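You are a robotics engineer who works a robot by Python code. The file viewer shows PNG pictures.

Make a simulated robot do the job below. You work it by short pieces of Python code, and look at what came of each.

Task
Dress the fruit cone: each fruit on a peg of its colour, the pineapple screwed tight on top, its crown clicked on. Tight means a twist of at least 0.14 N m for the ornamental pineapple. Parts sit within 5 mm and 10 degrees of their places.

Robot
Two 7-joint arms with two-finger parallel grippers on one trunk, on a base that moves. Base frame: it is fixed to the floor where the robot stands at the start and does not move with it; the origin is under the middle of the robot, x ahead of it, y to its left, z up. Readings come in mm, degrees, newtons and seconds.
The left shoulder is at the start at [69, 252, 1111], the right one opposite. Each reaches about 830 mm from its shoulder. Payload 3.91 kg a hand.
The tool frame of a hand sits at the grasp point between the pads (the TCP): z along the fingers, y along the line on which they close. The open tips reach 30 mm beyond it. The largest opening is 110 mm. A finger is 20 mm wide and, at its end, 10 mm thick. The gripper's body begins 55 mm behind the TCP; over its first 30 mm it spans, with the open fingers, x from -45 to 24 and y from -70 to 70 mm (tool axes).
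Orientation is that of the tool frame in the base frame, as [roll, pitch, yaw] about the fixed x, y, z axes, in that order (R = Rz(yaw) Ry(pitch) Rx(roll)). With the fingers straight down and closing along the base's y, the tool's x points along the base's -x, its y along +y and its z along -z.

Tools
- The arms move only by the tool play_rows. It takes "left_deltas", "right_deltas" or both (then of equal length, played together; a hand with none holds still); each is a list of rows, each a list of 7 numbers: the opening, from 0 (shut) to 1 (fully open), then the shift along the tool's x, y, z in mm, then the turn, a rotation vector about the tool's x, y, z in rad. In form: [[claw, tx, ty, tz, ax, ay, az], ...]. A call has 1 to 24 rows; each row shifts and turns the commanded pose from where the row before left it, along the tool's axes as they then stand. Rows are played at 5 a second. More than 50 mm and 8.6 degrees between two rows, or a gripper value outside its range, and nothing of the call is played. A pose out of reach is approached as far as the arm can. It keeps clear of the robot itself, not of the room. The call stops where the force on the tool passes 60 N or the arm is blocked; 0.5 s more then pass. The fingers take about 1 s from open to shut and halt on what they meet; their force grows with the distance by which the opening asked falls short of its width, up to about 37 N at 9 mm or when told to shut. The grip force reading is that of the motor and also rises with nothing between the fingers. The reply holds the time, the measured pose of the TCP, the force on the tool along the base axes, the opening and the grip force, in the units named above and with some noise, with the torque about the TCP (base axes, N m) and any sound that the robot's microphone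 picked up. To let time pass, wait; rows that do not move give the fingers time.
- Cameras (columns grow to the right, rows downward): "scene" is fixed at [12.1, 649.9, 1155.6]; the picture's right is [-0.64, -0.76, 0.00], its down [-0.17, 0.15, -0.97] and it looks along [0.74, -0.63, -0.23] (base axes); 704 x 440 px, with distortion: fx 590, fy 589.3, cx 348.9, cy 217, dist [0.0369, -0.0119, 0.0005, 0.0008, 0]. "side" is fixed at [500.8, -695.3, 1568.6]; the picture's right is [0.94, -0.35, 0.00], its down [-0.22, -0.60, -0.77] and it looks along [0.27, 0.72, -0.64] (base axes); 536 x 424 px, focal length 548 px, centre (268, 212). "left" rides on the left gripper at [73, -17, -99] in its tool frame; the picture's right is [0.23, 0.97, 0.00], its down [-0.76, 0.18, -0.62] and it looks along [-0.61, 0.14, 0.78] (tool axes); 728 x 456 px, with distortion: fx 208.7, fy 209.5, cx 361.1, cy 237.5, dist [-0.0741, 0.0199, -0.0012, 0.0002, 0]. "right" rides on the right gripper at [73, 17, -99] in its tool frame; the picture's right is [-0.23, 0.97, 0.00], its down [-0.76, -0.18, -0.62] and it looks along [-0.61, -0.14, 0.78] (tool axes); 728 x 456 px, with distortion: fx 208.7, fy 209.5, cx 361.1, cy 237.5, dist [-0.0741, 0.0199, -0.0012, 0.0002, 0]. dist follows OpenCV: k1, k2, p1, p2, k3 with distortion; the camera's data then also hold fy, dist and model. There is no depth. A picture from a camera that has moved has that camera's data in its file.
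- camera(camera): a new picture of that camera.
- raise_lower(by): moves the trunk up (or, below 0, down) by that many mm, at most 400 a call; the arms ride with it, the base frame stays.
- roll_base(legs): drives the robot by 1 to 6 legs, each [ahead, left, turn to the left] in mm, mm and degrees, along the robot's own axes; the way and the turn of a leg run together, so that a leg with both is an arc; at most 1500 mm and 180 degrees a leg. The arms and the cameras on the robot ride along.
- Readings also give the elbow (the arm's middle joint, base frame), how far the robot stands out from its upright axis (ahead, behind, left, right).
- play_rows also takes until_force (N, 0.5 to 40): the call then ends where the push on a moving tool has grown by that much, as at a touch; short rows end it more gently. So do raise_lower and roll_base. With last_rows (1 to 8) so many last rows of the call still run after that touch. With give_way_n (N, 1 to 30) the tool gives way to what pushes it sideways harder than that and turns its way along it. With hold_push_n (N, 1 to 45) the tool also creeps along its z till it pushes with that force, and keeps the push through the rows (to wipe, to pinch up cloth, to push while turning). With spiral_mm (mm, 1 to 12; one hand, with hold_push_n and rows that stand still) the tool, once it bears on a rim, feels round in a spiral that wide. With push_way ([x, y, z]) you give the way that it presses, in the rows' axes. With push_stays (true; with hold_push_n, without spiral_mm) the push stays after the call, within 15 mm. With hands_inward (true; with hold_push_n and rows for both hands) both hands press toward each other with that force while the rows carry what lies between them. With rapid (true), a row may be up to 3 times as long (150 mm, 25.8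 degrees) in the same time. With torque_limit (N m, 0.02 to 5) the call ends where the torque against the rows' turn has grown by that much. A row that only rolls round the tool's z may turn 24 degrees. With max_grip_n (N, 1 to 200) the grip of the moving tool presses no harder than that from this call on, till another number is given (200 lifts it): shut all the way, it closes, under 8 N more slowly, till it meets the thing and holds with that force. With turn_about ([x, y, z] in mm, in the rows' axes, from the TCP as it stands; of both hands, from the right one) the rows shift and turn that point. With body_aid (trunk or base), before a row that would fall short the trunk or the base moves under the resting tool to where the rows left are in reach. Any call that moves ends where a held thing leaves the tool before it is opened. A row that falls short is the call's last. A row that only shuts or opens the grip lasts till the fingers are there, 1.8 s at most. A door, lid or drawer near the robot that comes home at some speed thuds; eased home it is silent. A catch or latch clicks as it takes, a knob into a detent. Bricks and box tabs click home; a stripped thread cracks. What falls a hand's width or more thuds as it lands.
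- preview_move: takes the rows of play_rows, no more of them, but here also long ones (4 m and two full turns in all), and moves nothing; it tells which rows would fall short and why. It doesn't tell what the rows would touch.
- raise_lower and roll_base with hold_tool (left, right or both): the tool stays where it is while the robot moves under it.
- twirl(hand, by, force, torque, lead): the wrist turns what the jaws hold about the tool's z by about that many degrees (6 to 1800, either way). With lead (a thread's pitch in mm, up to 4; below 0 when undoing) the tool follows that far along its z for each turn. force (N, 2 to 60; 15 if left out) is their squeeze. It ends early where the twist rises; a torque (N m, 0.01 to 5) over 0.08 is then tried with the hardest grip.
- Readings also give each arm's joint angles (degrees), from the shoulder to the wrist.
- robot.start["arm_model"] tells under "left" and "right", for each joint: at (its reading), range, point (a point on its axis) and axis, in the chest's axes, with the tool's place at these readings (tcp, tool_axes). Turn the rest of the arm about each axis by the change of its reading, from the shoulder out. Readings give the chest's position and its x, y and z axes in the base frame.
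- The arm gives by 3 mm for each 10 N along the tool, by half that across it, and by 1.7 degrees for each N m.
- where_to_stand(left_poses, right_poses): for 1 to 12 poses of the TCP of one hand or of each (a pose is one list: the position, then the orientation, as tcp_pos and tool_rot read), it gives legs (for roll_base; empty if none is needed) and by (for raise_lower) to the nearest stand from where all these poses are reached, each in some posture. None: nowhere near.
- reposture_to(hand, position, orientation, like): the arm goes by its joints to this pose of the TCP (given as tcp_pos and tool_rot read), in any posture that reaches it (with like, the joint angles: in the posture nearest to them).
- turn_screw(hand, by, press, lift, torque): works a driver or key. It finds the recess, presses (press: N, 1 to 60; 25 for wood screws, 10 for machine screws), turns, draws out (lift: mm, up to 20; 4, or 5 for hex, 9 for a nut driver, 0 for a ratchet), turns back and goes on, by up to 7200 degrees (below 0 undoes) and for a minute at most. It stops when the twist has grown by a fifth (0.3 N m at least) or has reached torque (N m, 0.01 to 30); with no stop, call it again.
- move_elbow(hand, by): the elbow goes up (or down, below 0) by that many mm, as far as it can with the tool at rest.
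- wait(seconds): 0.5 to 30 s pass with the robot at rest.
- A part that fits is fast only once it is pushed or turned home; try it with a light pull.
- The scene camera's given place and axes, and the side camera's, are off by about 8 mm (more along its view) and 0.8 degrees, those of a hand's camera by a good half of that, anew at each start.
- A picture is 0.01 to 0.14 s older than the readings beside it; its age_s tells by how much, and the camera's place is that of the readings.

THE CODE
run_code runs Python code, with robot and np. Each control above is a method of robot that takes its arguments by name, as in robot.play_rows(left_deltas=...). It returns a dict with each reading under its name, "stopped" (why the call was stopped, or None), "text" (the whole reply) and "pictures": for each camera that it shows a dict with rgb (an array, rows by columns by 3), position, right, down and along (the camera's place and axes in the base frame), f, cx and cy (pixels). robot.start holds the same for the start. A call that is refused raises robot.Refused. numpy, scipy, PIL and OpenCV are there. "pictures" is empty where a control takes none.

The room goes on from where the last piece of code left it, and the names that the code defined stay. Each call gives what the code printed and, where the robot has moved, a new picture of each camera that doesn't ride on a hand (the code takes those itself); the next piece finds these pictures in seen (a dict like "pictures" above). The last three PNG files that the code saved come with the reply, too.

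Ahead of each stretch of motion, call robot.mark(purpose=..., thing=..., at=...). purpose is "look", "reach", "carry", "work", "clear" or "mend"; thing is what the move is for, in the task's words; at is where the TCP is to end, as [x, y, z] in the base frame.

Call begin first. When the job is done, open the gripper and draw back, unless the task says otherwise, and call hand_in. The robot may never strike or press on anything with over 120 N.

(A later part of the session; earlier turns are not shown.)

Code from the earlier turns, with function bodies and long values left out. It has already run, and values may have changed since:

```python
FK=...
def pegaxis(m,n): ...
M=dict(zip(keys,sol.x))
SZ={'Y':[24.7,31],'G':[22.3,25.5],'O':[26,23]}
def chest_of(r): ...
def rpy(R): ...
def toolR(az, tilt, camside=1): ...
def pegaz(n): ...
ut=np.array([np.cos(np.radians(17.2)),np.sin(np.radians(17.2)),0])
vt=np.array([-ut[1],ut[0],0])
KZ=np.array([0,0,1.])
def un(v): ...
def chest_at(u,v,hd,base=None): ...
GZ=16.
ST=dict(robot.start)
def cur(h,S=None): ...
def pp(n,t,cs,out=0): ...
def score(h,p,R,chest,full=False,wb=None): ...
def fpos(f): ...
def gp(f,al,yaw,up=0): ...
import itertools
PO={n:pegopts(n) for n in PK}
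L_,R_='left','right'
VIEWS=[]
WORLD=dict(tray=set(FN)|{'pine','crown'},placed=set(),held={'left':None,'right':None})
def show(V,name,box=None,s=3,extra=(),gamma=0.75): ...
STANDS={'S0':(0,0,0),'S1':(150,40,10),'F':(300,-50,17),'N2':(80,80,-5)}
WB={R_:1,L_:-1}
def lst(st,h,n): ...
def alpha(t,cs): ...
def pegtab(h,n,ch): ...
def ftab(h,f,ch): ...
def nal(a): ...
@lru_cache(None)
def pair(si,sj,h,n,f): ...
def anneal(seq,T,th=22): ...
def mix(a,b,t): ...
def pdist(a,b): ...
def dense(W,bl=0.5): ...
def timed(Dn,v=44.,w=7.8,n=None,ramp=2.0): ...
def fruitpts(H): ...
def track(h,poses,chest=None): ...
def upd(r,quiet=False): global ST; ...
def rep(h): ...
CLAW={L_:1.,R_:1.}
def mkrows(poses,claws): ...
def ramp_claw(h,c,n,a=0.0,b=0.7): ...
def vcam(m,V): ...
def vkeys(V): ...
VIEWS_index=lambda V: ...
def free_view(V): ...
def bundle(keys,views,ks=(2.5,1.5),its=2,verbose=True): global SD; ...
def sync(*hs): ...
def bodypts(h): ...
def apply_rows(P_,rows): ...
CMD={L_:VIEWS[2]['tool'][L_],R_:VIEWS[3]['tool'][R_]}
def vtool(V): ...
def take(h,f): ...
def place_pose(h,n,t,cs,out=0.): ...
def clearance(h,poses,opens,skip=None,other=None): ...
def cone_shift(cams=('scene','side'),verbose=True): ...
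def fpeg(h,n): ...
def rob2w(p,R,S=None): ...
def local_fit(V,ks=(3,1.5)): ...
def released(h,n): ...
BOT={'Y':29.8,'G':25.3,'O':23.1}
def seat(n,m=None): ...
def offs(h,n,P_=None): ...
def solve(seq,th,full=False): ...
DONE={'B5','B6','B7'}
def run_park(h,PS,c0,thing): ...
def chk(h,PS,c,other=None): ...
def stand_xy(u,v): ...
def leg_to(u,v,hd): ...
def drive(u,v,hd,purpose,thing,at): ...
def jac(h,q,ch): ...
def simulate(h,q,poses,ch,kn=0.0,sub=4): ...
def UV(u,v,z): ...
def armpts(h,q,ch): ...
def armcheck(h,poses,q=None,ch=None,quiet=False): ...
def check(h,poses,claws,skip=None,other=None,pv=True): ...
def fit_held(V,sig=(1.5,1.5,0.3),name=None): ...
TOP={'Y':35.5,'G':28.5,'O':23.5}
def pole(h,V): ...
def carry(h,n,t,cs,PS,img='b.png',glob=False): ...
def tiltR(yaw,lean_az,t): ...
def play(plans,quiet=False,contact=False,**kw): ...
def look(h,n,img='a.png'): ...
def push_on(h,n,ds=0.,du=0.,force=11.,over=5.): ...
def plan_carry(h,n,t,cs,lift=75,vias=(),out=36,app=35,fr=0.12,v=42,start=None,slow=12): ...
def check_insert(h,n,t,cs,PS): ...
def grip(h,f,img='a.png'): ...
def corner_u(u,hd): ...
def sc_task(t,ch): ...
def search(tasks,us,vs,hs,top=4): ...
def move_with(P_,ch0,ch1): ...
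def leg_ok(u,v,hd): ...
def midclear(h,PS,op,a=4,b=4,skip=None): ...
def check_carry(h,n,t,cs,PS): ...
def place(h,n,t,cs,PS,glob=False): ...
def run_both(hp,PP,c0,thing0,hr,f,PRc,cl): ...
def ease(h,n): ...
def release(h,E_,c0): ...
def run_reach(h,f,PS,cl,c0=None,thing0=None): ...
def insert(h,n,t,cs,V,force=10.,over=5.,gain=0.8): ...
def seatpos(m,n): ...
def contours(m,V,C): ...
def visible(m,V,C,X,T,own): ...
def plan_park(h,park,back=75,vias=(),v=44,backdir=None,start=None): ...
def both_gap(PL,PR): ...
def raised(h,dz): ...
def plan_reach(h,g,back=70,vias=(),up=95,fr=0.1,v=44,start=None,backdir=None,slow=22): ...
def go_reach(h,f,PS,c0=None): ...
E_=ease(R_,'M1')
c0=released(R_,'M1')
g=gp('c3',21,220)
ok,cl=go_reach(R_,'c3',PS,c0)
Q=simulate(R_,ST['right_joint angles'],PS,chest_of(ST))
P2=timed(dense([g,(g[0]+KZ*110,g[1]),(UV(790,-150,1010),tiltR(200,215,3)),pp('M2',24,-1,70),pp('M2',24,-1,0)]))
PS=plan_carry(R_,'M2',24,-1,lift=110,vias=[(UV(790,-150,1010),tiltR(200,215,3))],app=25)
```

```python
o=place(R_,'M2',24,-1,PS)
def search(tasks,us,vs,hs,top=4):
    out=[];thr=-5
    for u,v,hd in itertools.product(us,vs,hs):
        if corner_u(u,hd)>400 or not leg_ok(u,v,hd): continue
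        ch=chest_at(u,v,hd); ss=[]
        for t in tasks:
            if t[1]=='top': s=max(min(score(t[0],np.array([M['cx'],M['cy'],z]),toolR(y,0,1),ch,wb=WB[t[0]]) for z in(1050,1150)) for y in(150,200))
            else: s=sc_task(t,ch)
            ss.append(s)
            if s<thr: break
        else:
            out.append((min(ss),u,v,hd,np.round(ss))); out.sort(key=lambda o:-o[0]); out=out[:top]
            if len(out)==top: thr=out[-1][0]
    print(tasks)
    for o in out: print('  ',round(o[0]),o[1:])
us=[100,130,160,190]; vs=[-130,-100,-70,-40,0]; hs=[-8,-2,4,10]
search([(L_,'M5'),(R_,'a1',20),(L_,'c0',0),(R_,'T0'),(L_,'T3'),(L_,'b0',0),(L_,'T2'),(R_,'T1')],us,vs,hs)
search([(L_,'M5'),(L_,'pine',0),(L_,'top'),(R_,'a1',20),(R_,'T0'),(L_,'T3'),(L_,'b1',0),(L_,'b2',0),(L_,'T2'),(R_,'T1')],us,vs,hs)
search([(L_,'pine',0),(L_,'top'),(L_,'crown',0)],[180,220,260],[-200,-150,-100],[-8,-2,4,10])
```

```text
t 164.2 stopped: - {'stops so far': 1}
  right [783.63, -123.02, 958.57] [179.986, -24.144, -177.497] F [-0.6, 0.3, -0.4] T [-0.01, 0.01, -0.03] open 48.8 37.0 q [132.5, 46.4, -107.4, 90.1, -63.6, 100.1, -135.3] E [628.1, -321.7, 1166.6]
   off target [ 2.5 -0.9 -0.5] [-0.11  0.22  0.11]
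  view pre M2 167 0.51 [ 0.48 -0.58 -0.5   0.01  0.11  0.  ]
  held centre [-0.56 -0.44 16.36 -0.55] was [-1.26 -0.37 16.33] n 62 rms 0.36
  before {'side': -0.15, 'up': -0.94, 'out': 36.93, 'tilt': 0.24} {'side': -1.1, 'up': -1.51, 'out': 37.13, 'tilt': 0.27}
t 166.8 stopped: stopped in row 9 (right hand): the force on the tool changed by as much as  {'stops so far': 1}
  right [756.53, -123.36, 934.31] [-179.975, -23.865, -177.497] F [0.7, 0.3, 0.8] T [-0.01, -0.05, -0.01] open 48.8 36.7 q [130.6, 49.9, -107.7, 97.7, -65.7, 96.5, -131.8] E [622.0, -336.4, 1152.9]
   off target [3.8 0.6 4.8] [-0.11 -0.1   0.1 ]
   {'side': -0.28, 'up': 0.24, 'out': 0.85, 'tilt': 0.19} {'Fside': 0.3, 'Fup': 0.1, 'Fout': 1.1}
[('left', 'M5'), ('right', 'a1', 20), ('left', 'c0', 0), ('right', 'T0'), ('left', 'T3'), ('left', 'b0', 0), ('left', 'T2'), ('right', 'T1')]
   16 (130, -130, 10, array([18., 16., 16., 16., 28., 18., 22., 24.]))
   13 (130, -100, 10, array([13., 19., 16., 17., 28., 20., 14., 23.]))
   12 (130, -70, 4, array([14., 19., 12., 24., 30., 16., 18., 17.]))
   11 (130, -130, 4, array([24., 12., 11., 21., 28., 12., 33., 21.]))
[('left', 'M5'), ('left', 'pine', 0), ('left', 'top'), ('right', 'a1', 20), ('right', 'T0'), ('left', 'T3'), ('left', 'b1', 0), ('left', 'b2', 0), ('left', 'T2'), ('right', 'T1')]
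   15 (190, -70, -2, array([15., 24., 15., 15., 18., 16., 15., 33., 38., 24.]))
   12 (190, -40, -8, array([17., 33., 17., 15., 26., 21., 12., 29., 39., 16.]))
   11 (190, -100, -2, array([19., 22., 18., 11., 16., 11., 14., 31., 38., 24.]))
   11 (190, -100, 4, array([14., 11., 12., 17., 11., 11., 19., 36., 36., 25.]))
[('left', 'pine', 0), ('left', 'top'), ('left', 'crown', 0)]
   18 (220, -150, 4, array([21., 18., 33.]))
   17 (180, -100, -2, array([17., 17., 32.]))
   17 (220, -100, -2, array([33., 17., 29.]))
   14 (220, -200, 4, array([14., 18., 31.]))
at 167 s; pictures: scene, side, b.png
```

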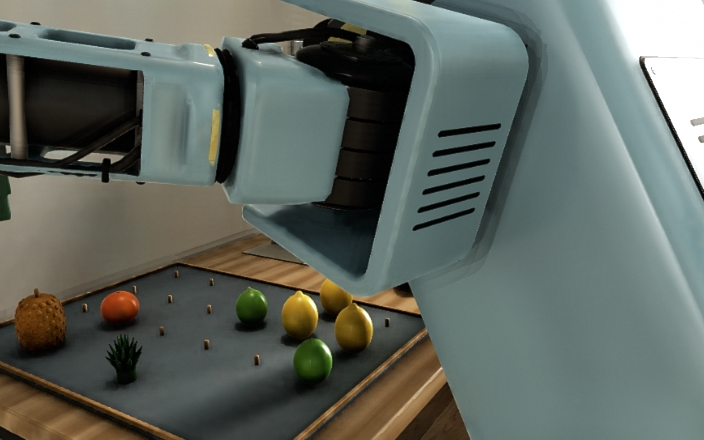

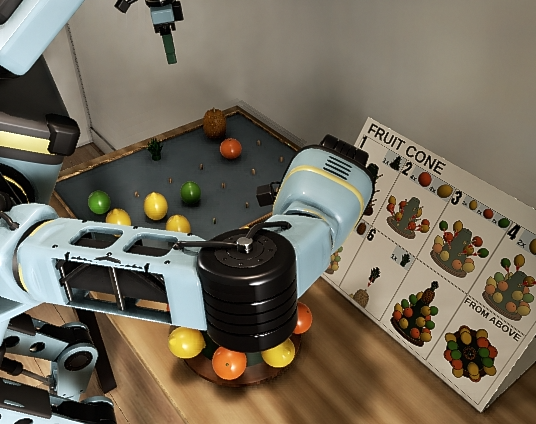

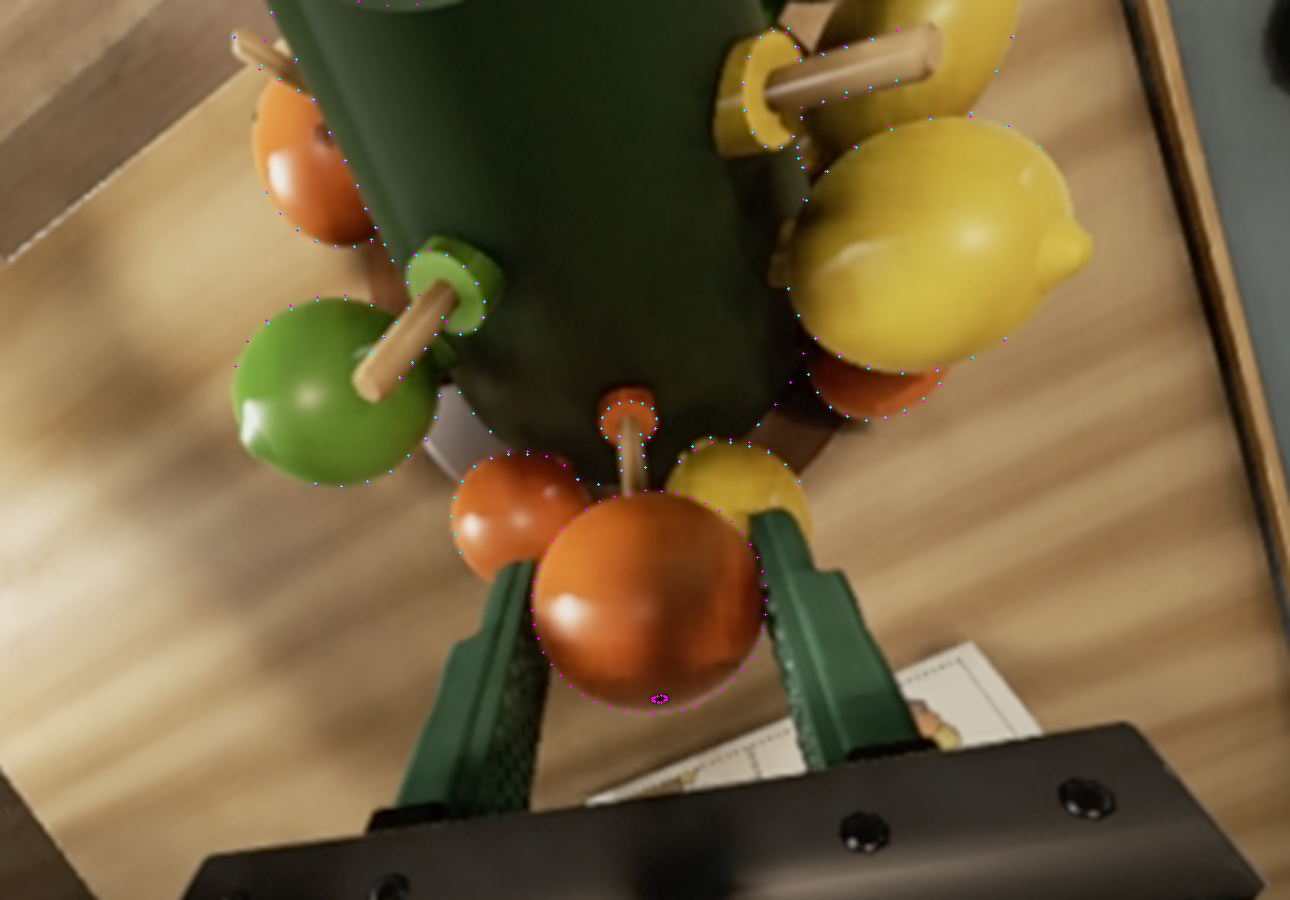

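```python
YS=(190,-75,-2); ch=chest_at(*YS)
for f in('c0','b0','b1','b2','c4'):
    for al in(0,-13,-22): print('L',f,al,[(y,int(score(L_,*gp(f,al,y),ch,wb=-1))) for y in(110,140,170,200)])
for n in('M5','T3','T2'): lst(YS,L_,n)
for n in('T0','T1','M0'): lst(YS,R_,n)
for f in('a1','b1','b2','b0'): print('R at Y',f,[(al,y,int(score(R_,*gp(f,al,y),ch,wb=1))) for al in(10,22) for y in(170,200,230)])
ch=chest_of(ST)
for f in('b0','c0','b1','a1'):
    for al in(0,10,20): print('R here',f,al,[(y,int(score(R_,*gp(f,al,y),ch,wb=1))) for y in(110,140,170,200)])
```

```text
L c0 0 [(110, -99), (140, -99), (170, -99), (200, -99)]
L c0 -13 [(110, -99), (140, 2), (170, 4), (200, 4)]
L c0 -22 [(110, 1), (140, 7), (170, 10), (200, 11)]
L b0 0 [(110, 0), (140, 0), (170, 0), (200, 0)]
L b0 -13 [(110, 5), (140, 8), (170, 9), (200, 8)]
L b0 -22 [(110, 10), (140, 14), (170, 16), (200, 14)]
L b1 0 [(110, 15), (140, 15), (170, 15), (200, 15)]
L b1 -13 [(110, 20), (140, 24), (170, 25), (200, 25)]
L b1 -22 [(110, 24), (140, 25), (170, 29), (200, 32)]
L b2 0 [(110, 33), (140, 33), (170, 33), (200, 33)]
L b2 -13 [(110, 29), (140, 29), (170, 31), (200, 34)]
L b2 -22 [(110, 26), (140, 25), (170, 27), (200, 32)]
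L c4 0 [(110, 34), (140, 34), (170, 34), (200, 34)]
L c4 -13 [(110, 31), (140, 20), (170, 13), (200, 11)]
L c4 -22 [(110, 27), (140, 10), (170, -1), (200, -99)]
(190, -75, -2) left M5 (22,-1) 17/15 [123  -6 -93 105  73 -95 -65] | (35,-1) 14/11 [126  -9 -99 109  64 -98 -57] | (20,1) 18/16 [123  -5 -93 104  75 -94 114] | (32,1) 15/13 [127  -8 -98 109  67 -96 122]
(190, -75, -2) left T3 (22,-1) 31/14 [133   8 -92 113  81 -81 -99] | (35,-1) 22/13 [121   9 -84 122  60 -92 -94] | (45,-1) 16/10 [113   9 -83 128  44 -98 -94] | (20,1) 31/11 [133   8 -91 111  84 -81  80] | (32,1) 24/12 [127   9 -88 120  66 -86  87] | (45,1) 16/10 [113   9 -83 128  44 -98  86]
(190, -75, -2) left T2 (22,-1) 38/34 [129  15 -93  83 116 -76 131] | (35,-1) 41/37 [121  19 -86  83 119 -74 126] | (45,-1) 42/36 [113  21 -78  83 121 -73 122] | (20,1) 37/34 [129  14 -93  83 115 -77 -48] | (32,1) 41/38 [126  18 -92  83 122 -71 -55] | (45,1) 42/36 [113  21 -78  83 121 -73 -58]
(190, -75, -2) right T0 (22,-1) 19/18 [111  52 -69 125 -88  83   8] | (35,-1) 14/13 [103  60 -63 130 -90  70   4] | (45,-1) 12/11 [ 95  65 -58 132 -91  59   0]
(190, -75, -2) right T1 (22,-1) 28/22 [ 142   22 -119   75  -43   86 -112] | (35,-1) 21/12 [ 139   18 -123   64  -30   94 -121] | (20,1) 28/24 [ 140   24 -113   77  -49   87   71] | (32,1) 23/15 [ 141   19 -124   67  -31   91   60]
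(190, -75, -2) right M0 (22,-1) 16/13 [104  57 -72 128 -95  77   5] | (35,-1) 13/10 [ 95  64 -66 131 -97  63   0]
R at Y a1 [(10, 170, 7), (10, 200, 8), (10, 230, 11), (22, 170, 5), (22, 200, 9), (22, 230, 11)]
R at Y b1 [(10, 170, -99), (10, 200, -99), (10, 230, -99), (22, 170, -99), (22, 200, -99), (22, 230, 3)]
R at Y b2 [(10, 170, -99), (10, 200, -99), (10, 230, -99), (22, 170, -99), (22, 200, -99), (22, 230, -99)]
R at Y b0 [(10, 170, -99), (10, 200, -11), (10, 230, 2), (22, 170, -99), (22, 200, 0), (22, 230, 4)]
R here b0 0 [(110, 21), (140, 21), (170, 21), (200, 21)]
R here b0 10 [(110, 15), (140, 15), (170, 16), (200, 16)]
R here b0 20 [(110, 10), (140, 9), (170, 0), (200, 2)]
R here c0 0 [(110, 7), (140, 7), (170, 7), (200, 7)]
R here c0 10 [(110, 3), (140, 3), (170, 5), (200, 6)]
R here c0 20 [(110, -99), (140, -99), (170, 1), (200, -3)]
R here b1 0 [(110, 23), (140, 23), (170, 23), (200, 23)]
R here b1 10 [(110, 17), (140, 18), (170, 20), (200, 22)]
R here b1 20 [(110, 12), (140, 13), (170, 16), (200, 22)]
R here a1 0 [(110, 24), (140, 24), (170, 24), (200, 24)]
R here a1 10 [(110, 28), (140, 24), (170, 20), (200, 18)]
R here a1 20 [(110, 24), (140, 25), (170, 17), (200, 12)]
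at 167 s; pictures: none, as the robot has not moved
```

```python
E_=ease(R_,'M2'); c0=released(R_,'M2'); DONE.add('M2')
g=gp('b0',6,165)
PS=plan_reach(R_,g,back=62,backdir=un(pegaxis(M,'M2')[1]+0.3*KZ),vias=[(UV(745,-170,1025),tiltR(178,10,8))],up=135,start=E_)
ok,cl=go_reach(R_,'b0',PS,c0)
Q=simulate(R_,ST['right_joint angles'],PS,chest_of(ST))
for t in(39,30):
    P2=timed(dense([g,(g[0]+KZ*130,g[1]),(UV(660,-170,1085),tiltR(135,200,5)),(UV(575,-400,1085),tiltR(90,250,20)),pp('M0',t,-1,85),pp('M0',t,-1,0)])); Q2=armcheck(R_,P2,Q[-1])
```

```text
right 18 rows; finger: M2=4@1 b0=9@17 M3=15@0 | body: T1=29@0 cone=34@0 b0=38@18 | other (12, 270)
  arm: cone=47@0/16 T1=83@0/16 T0=112@0/14 other=181 | least margin j2 11@18 | max step 11 | end q [ 140  -12 -115  123  -91   60  -29] E [ 659.   -1. 1219.]
  preview: every row is in reach
  mid: [(36.4, 'M2', 4), (41.4, 'M3', 5), (45.5, 'M3', 6)]
  arm: cone=106@0/4 b0=117@0/19 T0=121@22/19 other=184 | least margin j4 6@22 | max step 9 | end q [ 157  119 -124  138  -79   71  -35] E [ 296. -433. 1017.]
  arm: cone=106@0/4 T0=112@21/19 b0=117@0/19 other=186 | least margin j4 5@21 | max step 9 | end q [ 155  112 -122  139  -83   75  -27] E [ 324. -446. 1043.]
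at 167 s; pictures: scene, side
```

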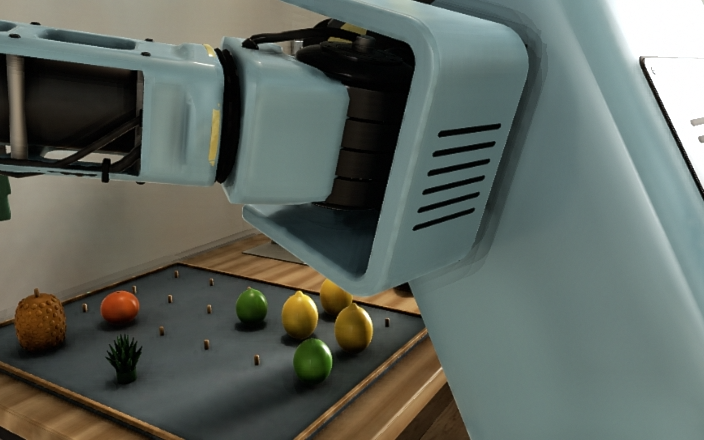

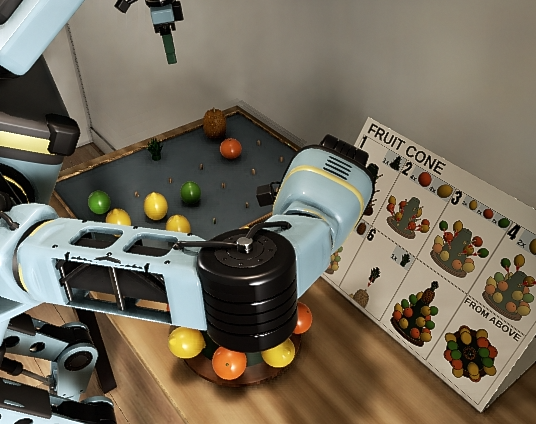

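```python
P2=timed(dense([g,(g[0]+KZ*130,g[1]),(UV(660,-170,1085),tiltR(135,200,5)),(UV(575,-400,1085),tiltR(90,250,20)),pp('M0',39,-1,85),pp('M0',39,-1,0)]))
chain=PS[:-1:2]+P2[:-1:2]+[P2[-1]]; t=robot.preview_move(right_deltas=mkrows(chain,0.6))['text']; print(len(chain),t)
if ok and t.startswith('every'):
    run_reach(R_,'b0',PS,cl,c0,'orange'); grip(R_,'b0')
    PS=plan_carry(R_,'M0',39,-1,lift=140,vias=[(UV(660,-170,1100),tiltR(135,200,5)),(UV(572,-405,1100),tiltR(90,250,20))],app=25); check_carry(R_,'M0',39,-1,PS)
```

```text
21 every row is in reach
t 167.3 stopped: - {'stops so far': 1}
t 171.4 stopped: - {'stops so far': 1}
  right [524.03, 193.05, 851.89] [179.764, 5.883, 165.232] F [0.2, -0.2, -1.4] T [0.01, -0.02, 0.0] open 66.8 0.1 q [135.9, -10.3, -113.7, 123.1, -92.9, 63.5, -28.8] E [668.8, -9.1, 1204.3]
   off target [ 0.2 -0.6  0.1] [0.26 0.05 0.26]
  view at b0 86 0.45 [ 0.01 -0.02 -0.43 -0.01  0.04 -0.03]
  fruit in tool [ 0.04  0.28 16.37]
t 172.4 stopped: - {'stops so far': 1}
  right [523.97, 193.12, 851.99] [179.774, 5.884, 164.993] F [0.2, 0.4, 0.5] T [0.02, 0.01, -0.04] open 47.3 36.8 q [135.9, -10.3, -113.7, 123.1, -92.9, 63.5, -28.6] E [668.8, -9.1, 1204.3]
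   off target [-0.  -0.1  0.1] [ 0.2   0.04 -0.03]
  held centre [ 0.47 -0.48 16.33 -0.23] was [ 0.08  0.09 16.31] n 72 rms 0.62
right 23 rows; finger: table=18@0 c0=30@0 M0=31@23 | body: c0=46@0 b1=50@0 T0=76@23 | held: table=1@0 T0=26@18.5 cone=32@15 | other (3, 275)
  mid: [(25.6, 'T0', 18), (29.3, 'T0', 19), (29.8, 'T0', 17)]
  insert: finger: cone=20@3 M1=21@3 M0=21@2.5 | body: T0=43@3 cone=60@3 M0=71@3 | held: cone=3@3 B0=15@3 T0=22@3 | other (3, 681)
  arm: cone=99@0/4 T0=122@26/19 b1=137@0/19 other=185 | least margin j4 6@26 | max step 9 | end q [ 150  117 -120  138  -78   67  -36] E [ 293. -440. 1037.]
  preview: every row is in reach
at 172 s; pictures: scene, side, a.png
```

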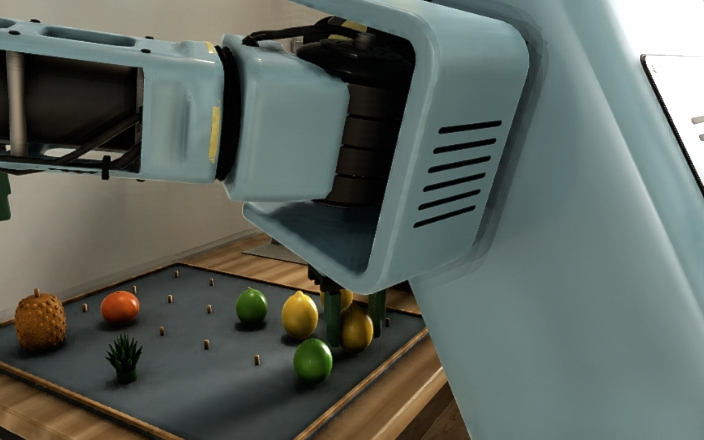

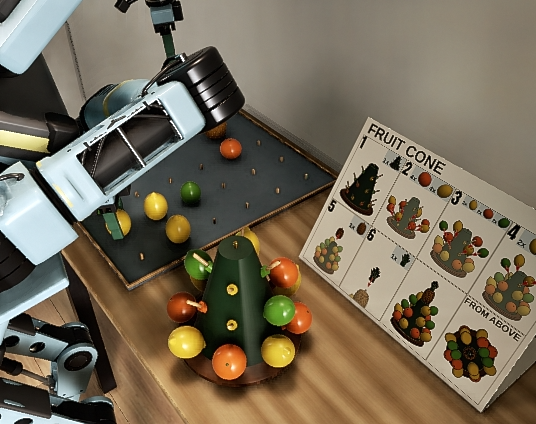

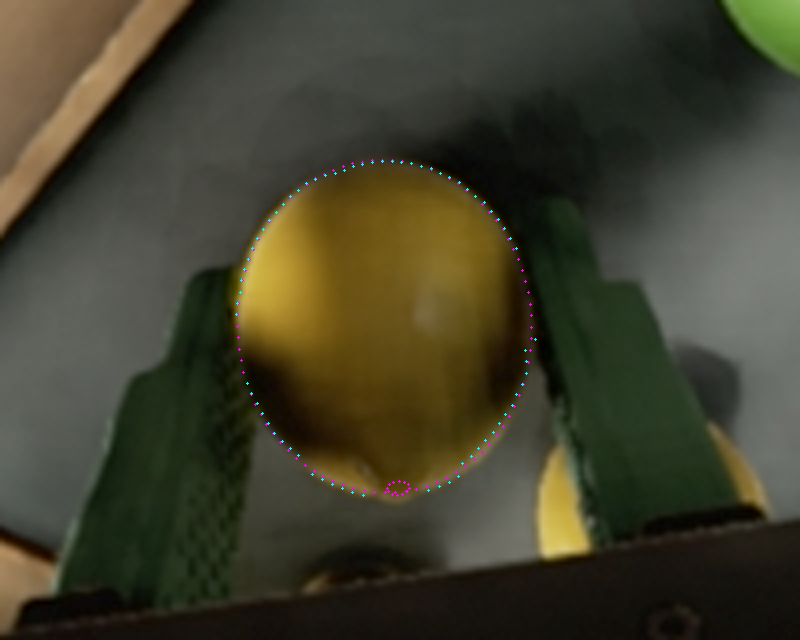

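```python
o=place(R_,'M0',39,-1,PS)
```

```text
t 173.7 stopped: - {'right hand out of reach, approached as far as the arm can': "row 4 (row 4: the arm would meet the robot's body; short by 5.0 mm and 0.0 degrees)", 'stops so far': 1}
  right [533.21, 181.61, 965.2] [179.431, 5.819, 163.001] F [0.1, 1.1, -1.4] T [-0.02, -0.05, 0.01] open 47.3 36.8 q [146.7, -0.3, -97.8, 125.9, -75.1, 72.6, -35.8] E [659.6, -62.9, 1258.1]
   off target [-83.6 414.8   4.3] [-46.93 -20.1   94.63]
  view pre M0 130 0.39 [-0.22 -0.55 -0.24  0.09 -0.06 -0.06]
  held centre [ 0.73 -0.45 16.38 -0.4 ] was [ 0.28 -0.2  16.32] n 72 rms 0.36
{'side': -265.3, 'up': 203.81, 'out': -180.84, 'tilt': 44.87}
Traceback (most recent call last):
  File "code94", line 2, in <module>
    o=place(R_,'M0',39,-1,PS)
  File "code76", line 5, in place
    if not(abs(o['side'])<4 and abs(o['up'])<4 and o['out']>29): print(o); raise RuntimeError('off the peg line')
                                                                           ^^^^^^^^^^^^^^^^^^^^^^^^^^^^^^^^^^^^^^
RuntimeError: off the peg line
at 174 s; pictures: scene, side, b.png
```

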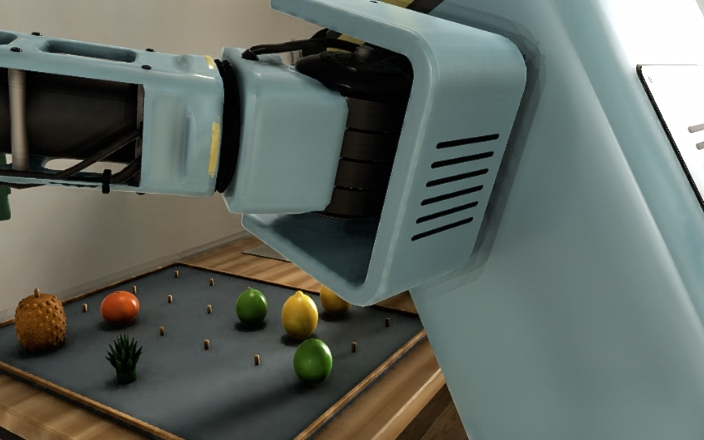

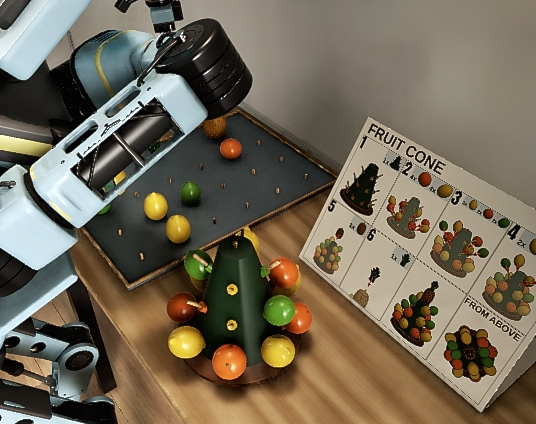

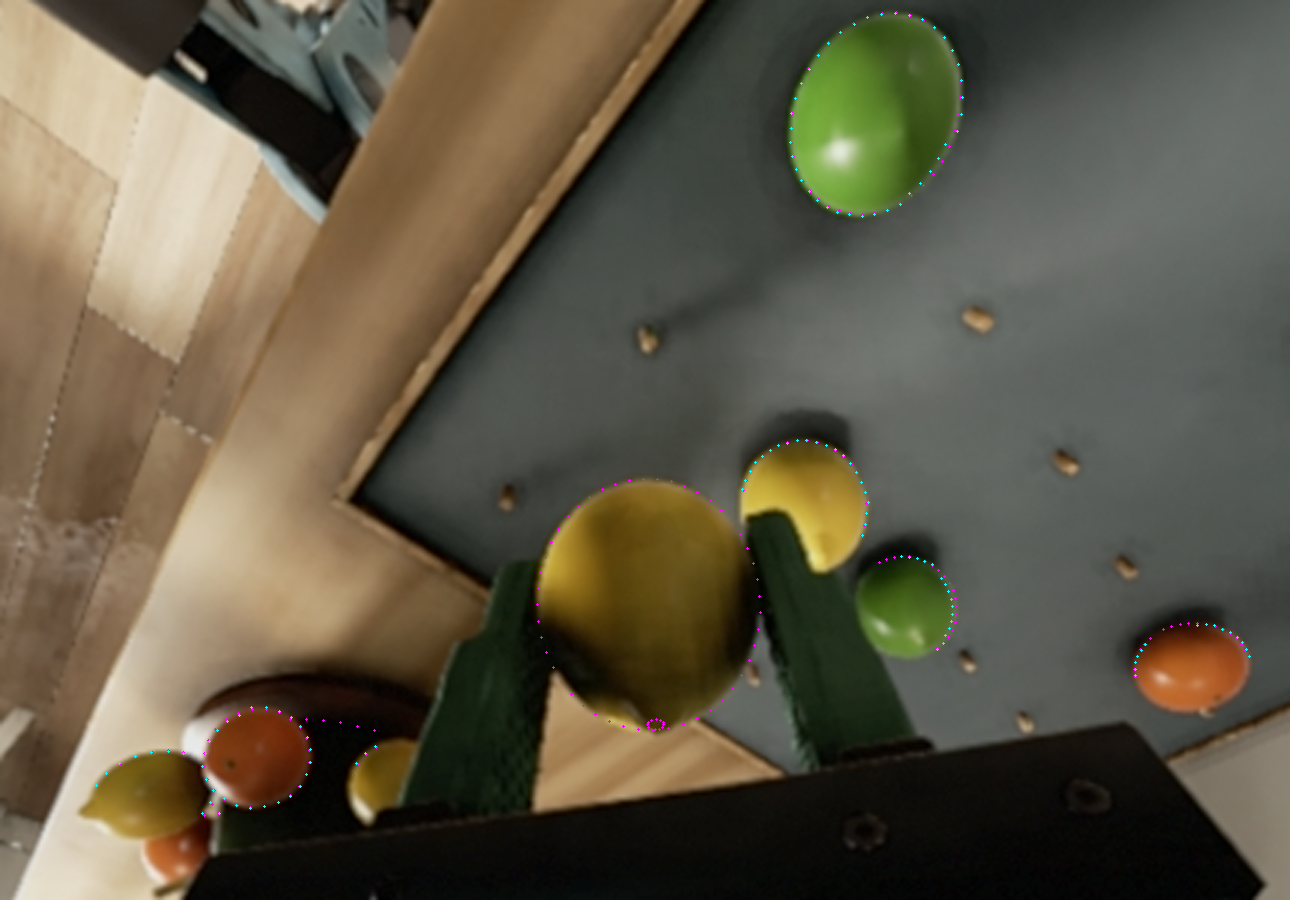

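```python
_play0=play
def play(plans,**kw):
    r=_play0(plans,**kw)
    if any('out of reach' in k for k in r):
        for h in plans: CMD[h]=cur(h)
        r['stopped']=r['stopped'] or 'fell short'
    return r
CMD[R_]=cur(R_); VIEWS[-1]['tag']='lifted b0'
def check_carry(h,n,t,cs,PS):
    w=2*WORLD['held'][h]['a']; print(h,len(PS)-1,'rows;',clearance(h,PS,w,skip=n)); m=midclear(h,PS,w,3,4)
    t_=robot.preview_move(**{h+'_deltas':mkrows(PS,0)[:24]})['text']; print('  exact preview:',t_)
    return check_insert(h,n,t,cs,PS) and m>15 and t_.startswith('every')
PS=plan_carry(R_,'M0',39,-1,lift=0,vias=[(UV(660,-70,985),tiltR(152,200,3)),(UV(690,-230,1105),tiltR(125,200,2)),(UV(572,-410,1105),tiltR(88,250,20))],app=25); ok=check_carry(R_,'M0',39,-1,PS)
```

```text
right 21 rows; finger: M0=31@21 T0=44@16.5 M1=45@21 | body: T0=77@21 cone=87@21 M0=107@21 | held: T0=27@16.5 cone=35@21 B0=37@21 | other (0, 277)
  mid: [(26.5, 'T0', 16), (29.5, 'T0', 17), (34.3, 'T0', 15)]
  exact preview: every row is in reach
  insert: finger: cone=20@3 M0=21@2.5 M1=21@3 | body: T0=44@3 cone=60@3 M0=71@3 | held: cone=3@3 B0=15@3 T0=22@3 | other (3, 681)
  arm: cone=109@3/3 T0=122@24/19 M0=151@24/19 other=199 | least margin j4 5@24 | max step 9 | end q [ 156  118 -121  139  -78   71  -35] E [ 296. -437. 1015.]
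  preview: every row is in reach
at 174 s; pictures: scene, side
```

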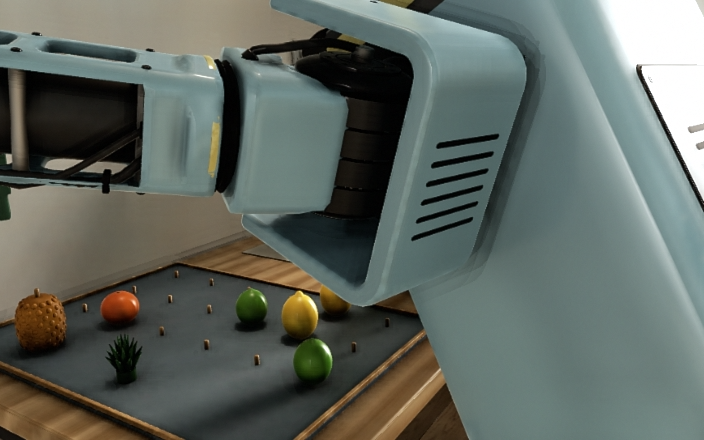

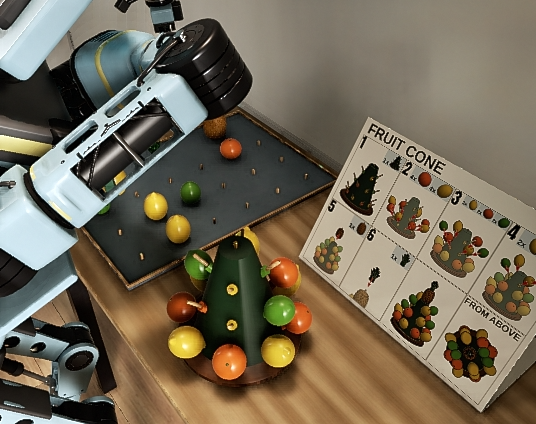

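```python
PS=plan_carry(R_,'M0',39,-1,lift=0,vias=[(UV(660,-70,985),tiltR(152,200,3)),(UV(690,-230,1105),tiltR(125,200,2)),(UV(572,-410,1105),tiltR(88,250,20))],app=25,out=40)
if check_carry(R_,'M0',39,-1,PS): o=place(R_,'M0',39,-1,PS)
```

```text
right 21 rows; finger: M0=34@21 T0=46@16.5 M1=48@21 | body: T0=80@21 cone=91@21 M0=111@21 | held: T0=29@21 cone=37@13 B0=40@21 | other (0, 277)
  mid: [(29.0, 'T0', 16), (31.9, 'T0', 17), (36.1, 'T0', 15)]
  exact preview: every row is in reach
  insert: finger: cone=20@3 M0=21@2.5 M1=21@3 | body: T0=44@3 cone=60@3 M0=71@3 | held: cone=3@3 B0=15@3 T0=22@3 | other (3, 681)
  arm: cone=109@3/3 T0=122@24/19 M0=151@24/19 other=199 | least margin j4 5@24 | max step 10 | end q [ 156  118 -122  139  -78   71  -35] E [ 296. -436. 1014.]
  preview: every row is in reach
t 178.2 stopped: - {'stops so far': 1}
  right [615.88, -233.16, 964.45] [-179.985, -39.185, 62.253] F [0.2, 0.5, 0.0] T [-0.02, -0.01, 0.02] open 47.3 37.0 q [141.6, 118.9, -104.1, 137.1, -68.9, 70.7, -39.4] E [274.3, -439.3, 1049.9]
   off target [0.4 2.8 0.9] [ 0.05  0.17 -0.07]
  view pre M0 214 0.71 [ 0.8   0.98  0.1  -0.05  0.05  0.05]
  held centre [ 0.19 -0.3  16.35  0.01] was [ 0.57 -0.36 16.36] n 72 rms 0.35
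  before {'side': -0.27, 'up': 1.21, 'out': 39.51, 'tilt': 0.1} {'side': -0.99, 'up': 2.29, 'out': 38.78, 'tilt': 0.08}
t 181.1 stopped: stopped in row 10 (right hand): the force on the tool changed by as much as {'stops so far': 1}
  right [629.97, -209.79, 936.07] [179.626, -39.247, 62.258] F [-3.4, -2.8, 0.9] T [-0.06, 0.04, 0.02] open 47.3 37.6 q [140.7, 114.8, -111.6, 138.6, -75.5, 62.5, -36.1] E [293.2, -442.4, 1055.6]
   off target [-0.1 -2.7  4.2] [-0.04 -0.16 -0.3 ]
   {'side': 1.02, 'up': 1.46, 'out': -0.55, 'tilt': 0.31} {'Fside': -1.7, 'Fup': -2.2, 'Fout': 3.5}
at 181 s; pictures: scene, side, b.png
```

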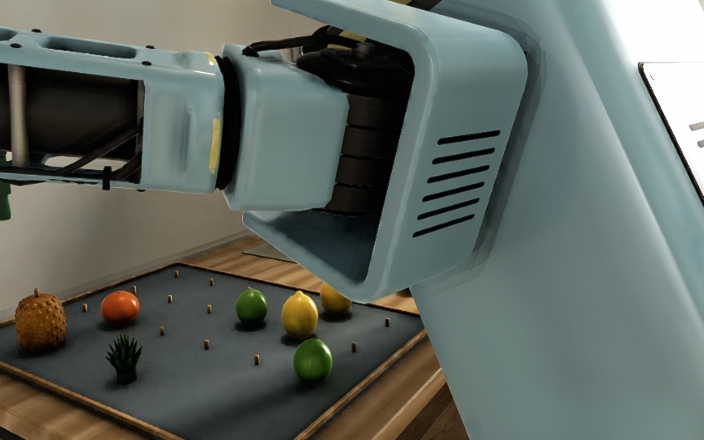

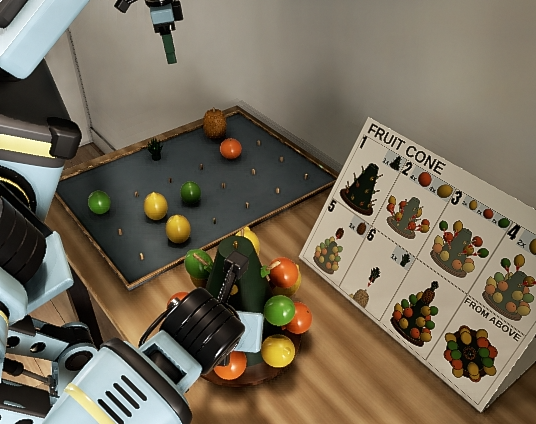

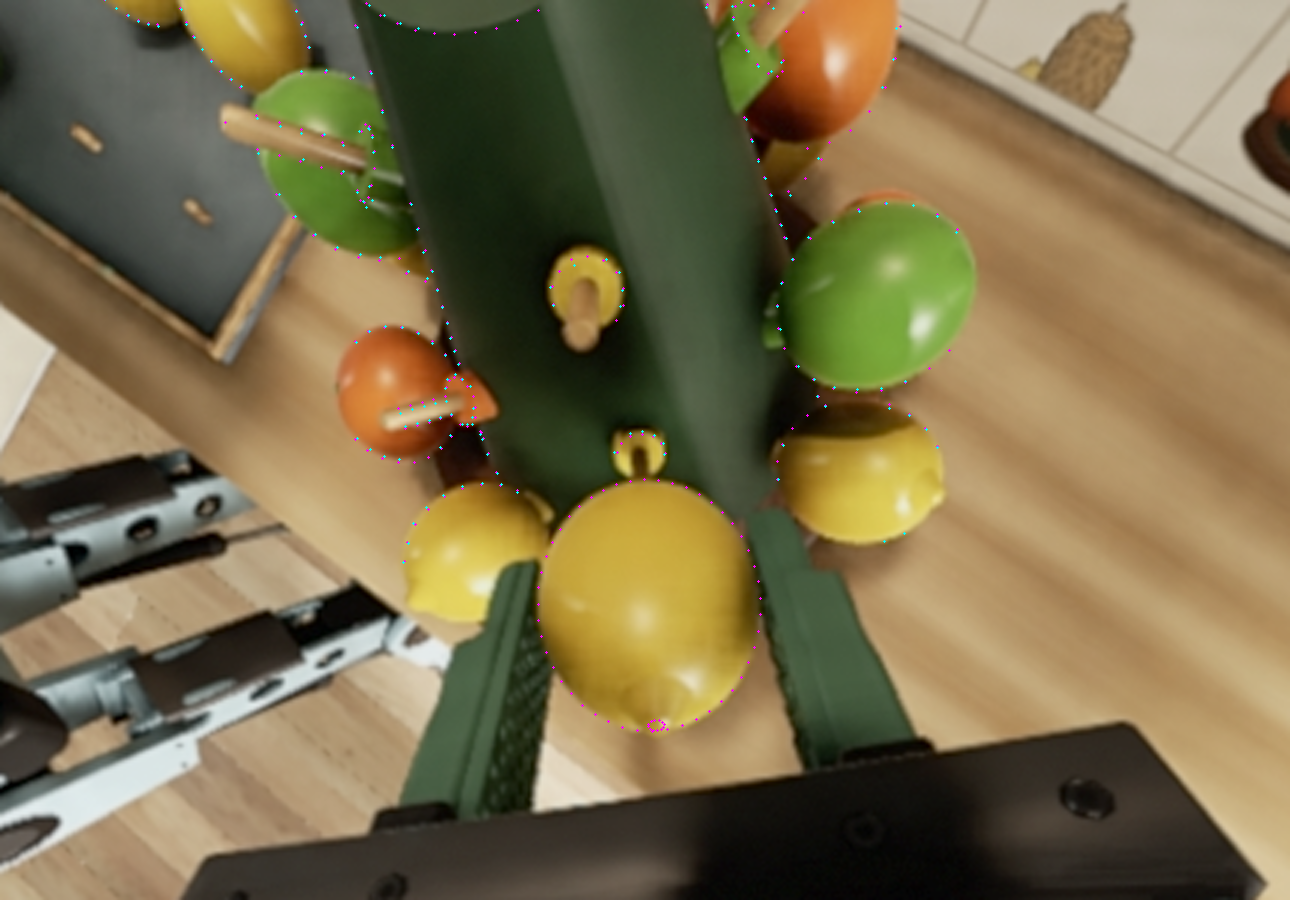

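```python
import inspect
def uv(p): p=np.asarray(p,float); return np.round([p@ut,p@vt,p[2]],0)
for f in ['b2','a1','b1','c0','c4','pine','crown']: print(f,FK.get(f),fpos(f).round(1),uv(fpos(f)))
for n in ['M5','T0','T1','T2','T3']: print(n,pegaz(n),seat(n).round(1),uv(seat(n)))
print(STANDS); print(PO)
print(SZ,BOT,TOP,GZ)
print(uv(cur(R_)[0]),uv(cur(L_)[0]))
ch=chest_of(ST)
for f in ['b2','a1']:
  for al in (0,10,20,22,25):
    print(f,al,[(y,int(score(R_,*gp(f,al,y),ch,wb=WB[R_]))) for y in range(170,280,15)])
```

```text
b2 G [688.  243.  831.4] [729.  29. 831.]
a1 Y [633.  132.  835.9] [644. -61. 836.]
b1 Y [606.7 218.  835.9] [644.  29. 836.]
c0 G [499.2 279.3 831.4] [559. 119. 831.]
c4 O [824.1 378.4 829.1] [899. 118. 829.]
pine None [815.  481.5 850. ] [921. 219. 850.]
crown None [653. 434. 830.] [752. 221. 830.]
M5 -177.50282820189352 [ 593.3 -130.7  918.2] [ 528. -300.  918.]
T0 -117.50282820189351 [ 641.  -186.3  984. ] [ 557. -368.  984.]
T1 -27.50282820189352 [ 728.  -156.5  980.8] [ 649. -365.  981.]
T2 62.49717179810648 [702.5 -68.3 984. ] [ 651. -273.  984.]
T3 152.49717179810648 [615.6 -98.  980.8] [ 559. -276.  981.]
{'S0': (0, 0, 0), 'S1': (150, 40, 10), 'F': (300, -50, 17), 'N2': (80, 80, -5)}
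{'B0': [(32, -1), (45, -1), (20, 1), (32, 1), (45, 1)], 'B1': [(32, -1), (45, -1), (20, 1), (32, 1), (45, 1)], 'B2': [(32, -1), (45, -1), (20, 1), (32, 1), (45, 1)], 'B3': [(32, -1), (20, 1)], 'B4': [(32, -1), (45, -1), (20, 1), (32, 1), (45, 1)], 'B5': [(32, -1), (45, -1), (20, 1), (32, 1), (45, 1)], 'B6': [(32, -1), (45, -1), (20, 1), (32, 1), (45, 1)], 'B7': [(32, -1), (45, -1), (20, 1), (32, 1), (45, 1)], 'M0': [(22, -1), (35, -1), (45, -1), (20, 1), (32, 1), (45, 1)], 'M1': [(22, -1), (35, -1), (45, -1), (20, 1), (32, 1), (45, 1)], 'M2': [(22, -1), (35, -1), (45, -1), (20, 1), (32, 1), (45, 1)], 'M3': [(22, -1), (35, -1), (45, -1), (20, 1), (32, 1), (45, 1)], 'M4': [(22, -1), (35, -1), (45, -1), (20, 1), (32, 1), (45, 1)], 'M5': [(22, -1), (35, -1), (45, -1), (20, 1), (32, 1), (45, 1)], 'T0': [(22, -1), (35, -1), (45, -1), (20, 1), (32, 1), (45, 1)], 'T1': [(22, -1), (35, -1), (45, -1), (20, 1), (32, 1), (45, 1)], 'T2': [(22, -1), (35, -1), (45, -1), (20, 1), (32, 1), (45, 1)], 'T3': [(22, -1), (35, -1), (45, -1), (20, 1), (32, 1), (45, 1)]}
{'Y': [np.float64(24.446684692206723), np.float64(31.230914614430375)], 'G': [np.float64(22.38627488868029), np.float64(26.72295497702339)], 'O': [np.float64(25.984959493105627), np.float64(23.931336725282915)]} {'Y': 29.8, 'G': 25.3, 'O': 23.1} {'Y': 35.5, 'G': 28.5, 'O': 23.5} 16.0
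[ 540. -387.  936.] [ 868.  311. 1030.]
b2 0 [(170, 20), (185, 20), (200, 20), (215, 20), (230, 20), (245, 20), (260, 8), (275, 3)]
b2 10 [(170, 19), (185, 20), (200, 21), (215, 23), (230, 23), (245, 24), (260, 12), (275, 7)]
b2 20 [(170, 17), (185, 20), (200, 21), (215, 23), (230, 26), (245, 28), (260, 18), (275, 8)]
b2 22 [(170, 16), (185, 19), (200, 21), (215, 23), (230, 26), (245, 28), (260, 20), (275, 8)]
b2 25 [(170, 16), (185, 18), (200, 21), (215, 23), (230, 27), (245, 26), (260, 22), (275, 7)]
a1 0 [(170, 25), (185, 25), (200, 25), (215, 25), (230, 25), (245, 25), (260, 20), (275, 5)]
a1 10 [(170, 20), (185, 19), (200, 18), (215, 17), (230, 17), (245, 18), (260, 19), (275, 5)]
a1 20 [(170, 17), (185, 14), (200, 12), (215, 11), (230, 11), (245, 12), (260, 14), (275, 9)]
a1 22 [(170, 17), (185, 13), (200, 11), (215, 10), (230, 9), (245, 11), (260, 13), (275, 10)]
a1 25 [(170, 16), (185, 12), (200, 10), (215, 8), (230, 8), (245, 9), (260, 10), (275, 7)]
at 181 s; pictures: none, as the robot has not moved
```

```python
Hs=WORLD['held'][R_]
E_=ease(R_,'M0'); print(offs(R_,'M0'),offs(R_,'M0',E_))
c0=released(R_,'M0'); DONE.add('M0')
d=pegaxis(M,'M0')[1]
print(rpy(E_[1]), d, -E_[1][:,2])
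g=gp('b2',23,220)
for vias in ([(UV(575,-405,1075),tiltR(105,250,16)),(UV(700,-210,1085),tiltR(155,210,10))],
             [(UV(570,-400,1070),tiltR(100,250,16)),(UV(690,-220,1075),tiltR(160,210,12))],):
    PS=plan_reach(R_,g,back=70,vias=vias,start=E_,backdir=un(d+0.25*KZ))
    ok,cl=go_reach(R_,'b2',PS,c0); print(ok)
```

```text
{'side': 1.02, 'up': 1.46, 'out': -0.55, 'tilt': 0.31} {'side': -0.39, 'up': 0.21, 'out': -0.62, 'tilt': 0.02}
[179.83 -39.21  62.42] [-0.33 -0.63  0.71] [-0.3  -0.56  0.77]
right 27 rows; finger: M0=5@0 b2=9@26 table=12@27 | body: b1=27@27 M0=38@0 a1=39@27 | other (26, 233)
  arm: cone=46@27/9 T2=78@27/9 T3=86@27/6 other=258 | least margin j4 5@0 | max step 8 | end q [ 124    4 -110  109 -116   64 -100] E [ 697.  -90. 1127.]
  preview: every row is in reach
  mid: [(25.2, 'cone', 10), (25.2, 'cone', 11), (26.7, 'cone', 12)]
True
right 27 rows; finger: M0=5@0 b2=9@26 table=12@27 | body: b1=27@27 M0=38@0 a1=39@27 | other (26, 233)
  arm: cone=44@27/9 T2=75@27/9 T3=84@27/6 other=258 | least margin j4 5@0 | max step 8 | end q [ 123    4 -110  109 -117   64 -101] E [ 697.  -91. 1125.]
  preview: every row is in reach
  mid: [(18.5, 'cone', 11), (18.5, 'cone', 12), (20.0, 'cone', 10)]
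True
at 181 s; pictures: scene, side
```

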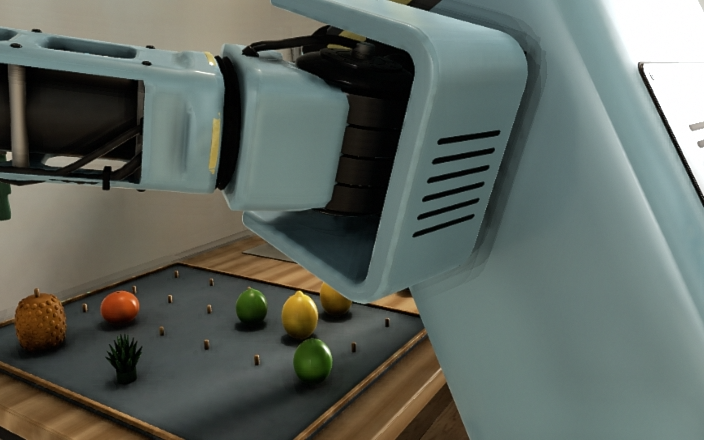

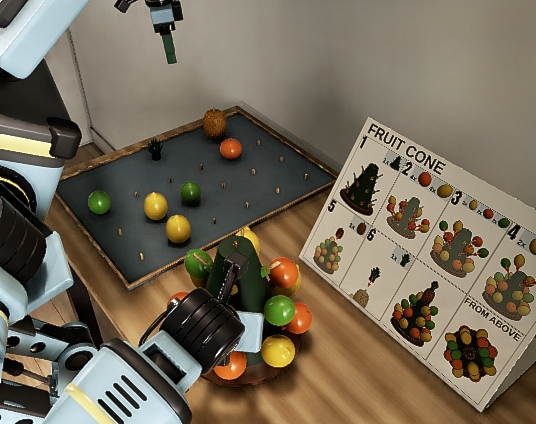

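```python
YS=(190,-75,-2)
chY=chest_at(*YS); ch=chest_of(ST)
for nm,c in (('here',ch),('YS',chY)):
  for al in (-25,-23,0,23):
    print(nm,'c4',al,[(y,int(score(L_,*gp('c4',al,y),c,wb=WB[L_]))) for y in range(80,280,20)])
lst(YS,L_,'M5'); lst(YS,R_,'M5'); lst(YS,R_,'T1'); lst(YS,R_,'T0'); lst(YS,L_,'T2'); lst(YS,L_,'T3'); lst(YS,R_,'T3')
print(WB)
```

```text
here c4 -25 [(80, 28), (100, 27), (120, 24), (140, 22), (160, 21), (180, 19), (200, 21), (220, 27), (240, 37), (260, 45)]
here c4 -23 [(80, 29), (100, 28), (120, 24), (140, 24), (160, 23), (180, 22), (200, 24), (220, 30), (240, 38), (260, 45)]
here c4 0 [(80, 39), (100, 39), (120, 39), (140, 39), (160, 39), (180, 39), (200, 39), (220, 39), (240, 39), (260, 39)]
here c4 23 [(80, 45), (100, 50), (120, 49), (140, 43), (160, 39), (180, 38), (200, 39), (220, 35), (240, 31), (260, 29)]
YS c4 -25 [(80, 32), (100, 28), (120, 19), (140, 6), (160, -99), (180, -99), (200, -99), (220, -99), (240, 1), (260, 12)]
YS c4 -23 [(80, 33), (100, 30), (120, 20), (140, 9), (160, 0), (180, -99), (200, -99), (220, -99), (240, 4), (260, 14)]
YS c4 0 [(80, 34), (100, 34), (120, 34), (140, 34), (160, 34), (180, 34), (200, 34), (220, 34), (240, 34), (260, 34)]
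YS c4 23 [(80, 14), (100, 27), (120, 41), (140, 54), (160, 57), (180, 53), (200, 49), (220, 41), (240, 37), (260, 33)]
(190, -75, -2) left M5 (22,-1) 17/15 [123  -6 -93 105  73 -95 -65] | (35,-1) 14/11 [126  -9 -99 109  64 -98 -57] | (20,1) 18/16 [123  -5 -93 104  75 -94 114] | (32,1) 15/13 [127  -8 -98 109  67 -96 122]
(190, -75, -2) right M5 
(190, -75, -2) right T1 (22,-1) 28/22 [ 142   22 -119   75  -43   86 -112] | (35,-1) 21/12 [ 139   18 -123   64  -30   94 -121] | (20,1) 28/24 [ 140   24 -113   77  -49   87   71] | (32,1) 23/15 [ 141   19 -124   67  -31   91   60]
(190, -75, -2) right T0 (22,-1) 19/18 [111  52 -69 125 -88  83   8] | (35,-1) 14/13 [103  60 -63 130 -90  70   4] | (45,-1) 12/11 [ 95  65 -58 132 -91  59   0]
(190, -75, -2) left T2 (22,-1) 38/34 [129  15 -93  83 116 -76 131] | (35,-1) 41/37 [121  19 -86  83 119 -74 126] | (45,-1) 42/36 [113  21 -78  83 121 -73 122] | (20,1) 37/34 [129  14 -93  83 115 -77 -48] | (32,1) 41/38 [126  18 -92  83 122 -71 -55] | (45,1) 42/36 [113  21 -78  83 121 -73 -58]
(190, -75, -2) left T3 (22,-1) 31/14 [133   8 -92 113  81 -81 -99] | (35,-1) 22/13 [121   9 -84 122  60 -92 -94] | (45,-1) 16/10 [113   9 -83 128  44 -98 -94] | (20,1) 31/11 [133   8 -91 111  84 -81  80] | (32,1) 24/12 [127   9 -88 120  66 -86  87] | (45,1) 16/10 [113   9 -83 128  44 -98  86]
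(190, -75, -2) right T3 (22,-1) 21/14 [ 147   19 -105  123  -88   85  127] | (35,-1) 17/13 [ 152   12 -110  127  -95   87  137] | (45,-1) 15/14 [ 151    7 -111  129 -101   94  145] | (20,1) 22/11 [ 147   19 -105  122  -86   84  -55] | (32,1) 18/12 [ 147   15 -105  126  -95   90  -45] | (45,1) 15/14 [ 151    7 -111  129 -101   94  -35]
{'right': 1, 'left': -1}
at 181 s; pictures: none, as the robot has not moved
```

```python
vias=[(UV(575,-405,1078),tiltR(105,250,16)),(UV(700,-210,1085),tiltR(155,210,10))]
PS=plan_reach(R_,g,back=70,vias=vias,start=E_,backdir=un(d+0.25*KZ))
ok,cl=go_reach(R_,'b2',PS,c0)
if ok:
    run_reach(R_,'b2',PS,cl,c0,'lemon')
    grip(R_,'b2')
```

```text
right 27 rows; finger: M0=5@0 b2=9@26 table=12@27 | body: b1=27@27 M0=38@0 a1=39@27 | other (26, 233)
  arm: cone=46@27/9 T2=77@27/9 T3=86@27/6 other=258 | least margin j4 5@0 | max step 8 | end q [ 123    4 -110  109 -116   64 -100] E [ 697.  -90. 1127.]
  preview: every row is in reach
  mid: [(26.6, 'cone', 10), (26.9, 'cone', 11), (27.8, 'cone', 12)]
t 182.0 stopped: - {'stops so far': 1}
t 185.8 stopped: - {'stops so far': 1}
t 188.8 stopped: - {'stops so far': 1}
  right [683.49, 239.7, 845.49] [179.939, 22.587, -139.995] F [0.1, 0.0, -0.3] T [0.02, 0.0, 0.03] open 63.1 0.1 q [123.9, 4.5, -109.2, 109.7, -115.6, 64.6, -100.9] E [699.3, -91.0, 1122.1]
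   off target [ 0.2  0.7 -0.6] [-0.22  0.35  0.03]
  view at b2 48 0.48 [-0.95  0.56 -0.75 -0.05 -0.08  0.02]
  fruit in tool [ 0.04  0.71 16.15]
t 189.9 stopped: - {'stops so far': 1}
  right [685.02, 239.11, 845.11] [179.954, 22.815, -140.011] F [-1.1, 0.5, 0.7] T [0.03, 0.02, -0.03] open 42.4 36.8 q [123.9, 4.5, -109.2, 109.9, -116.0, 64.6, -100.6] E [699.3, -91.0, 1122.1]
   off target [ 1.6 -0.3 -0.6] [-0.04  0.1   0.  ]
  held centre [ 0.42 -0.28 15.76 -0.34] was [ 0.25  0.24 15.74] n 46 rms 0.23
at 190 s; pictures: scene, side, a.png
```

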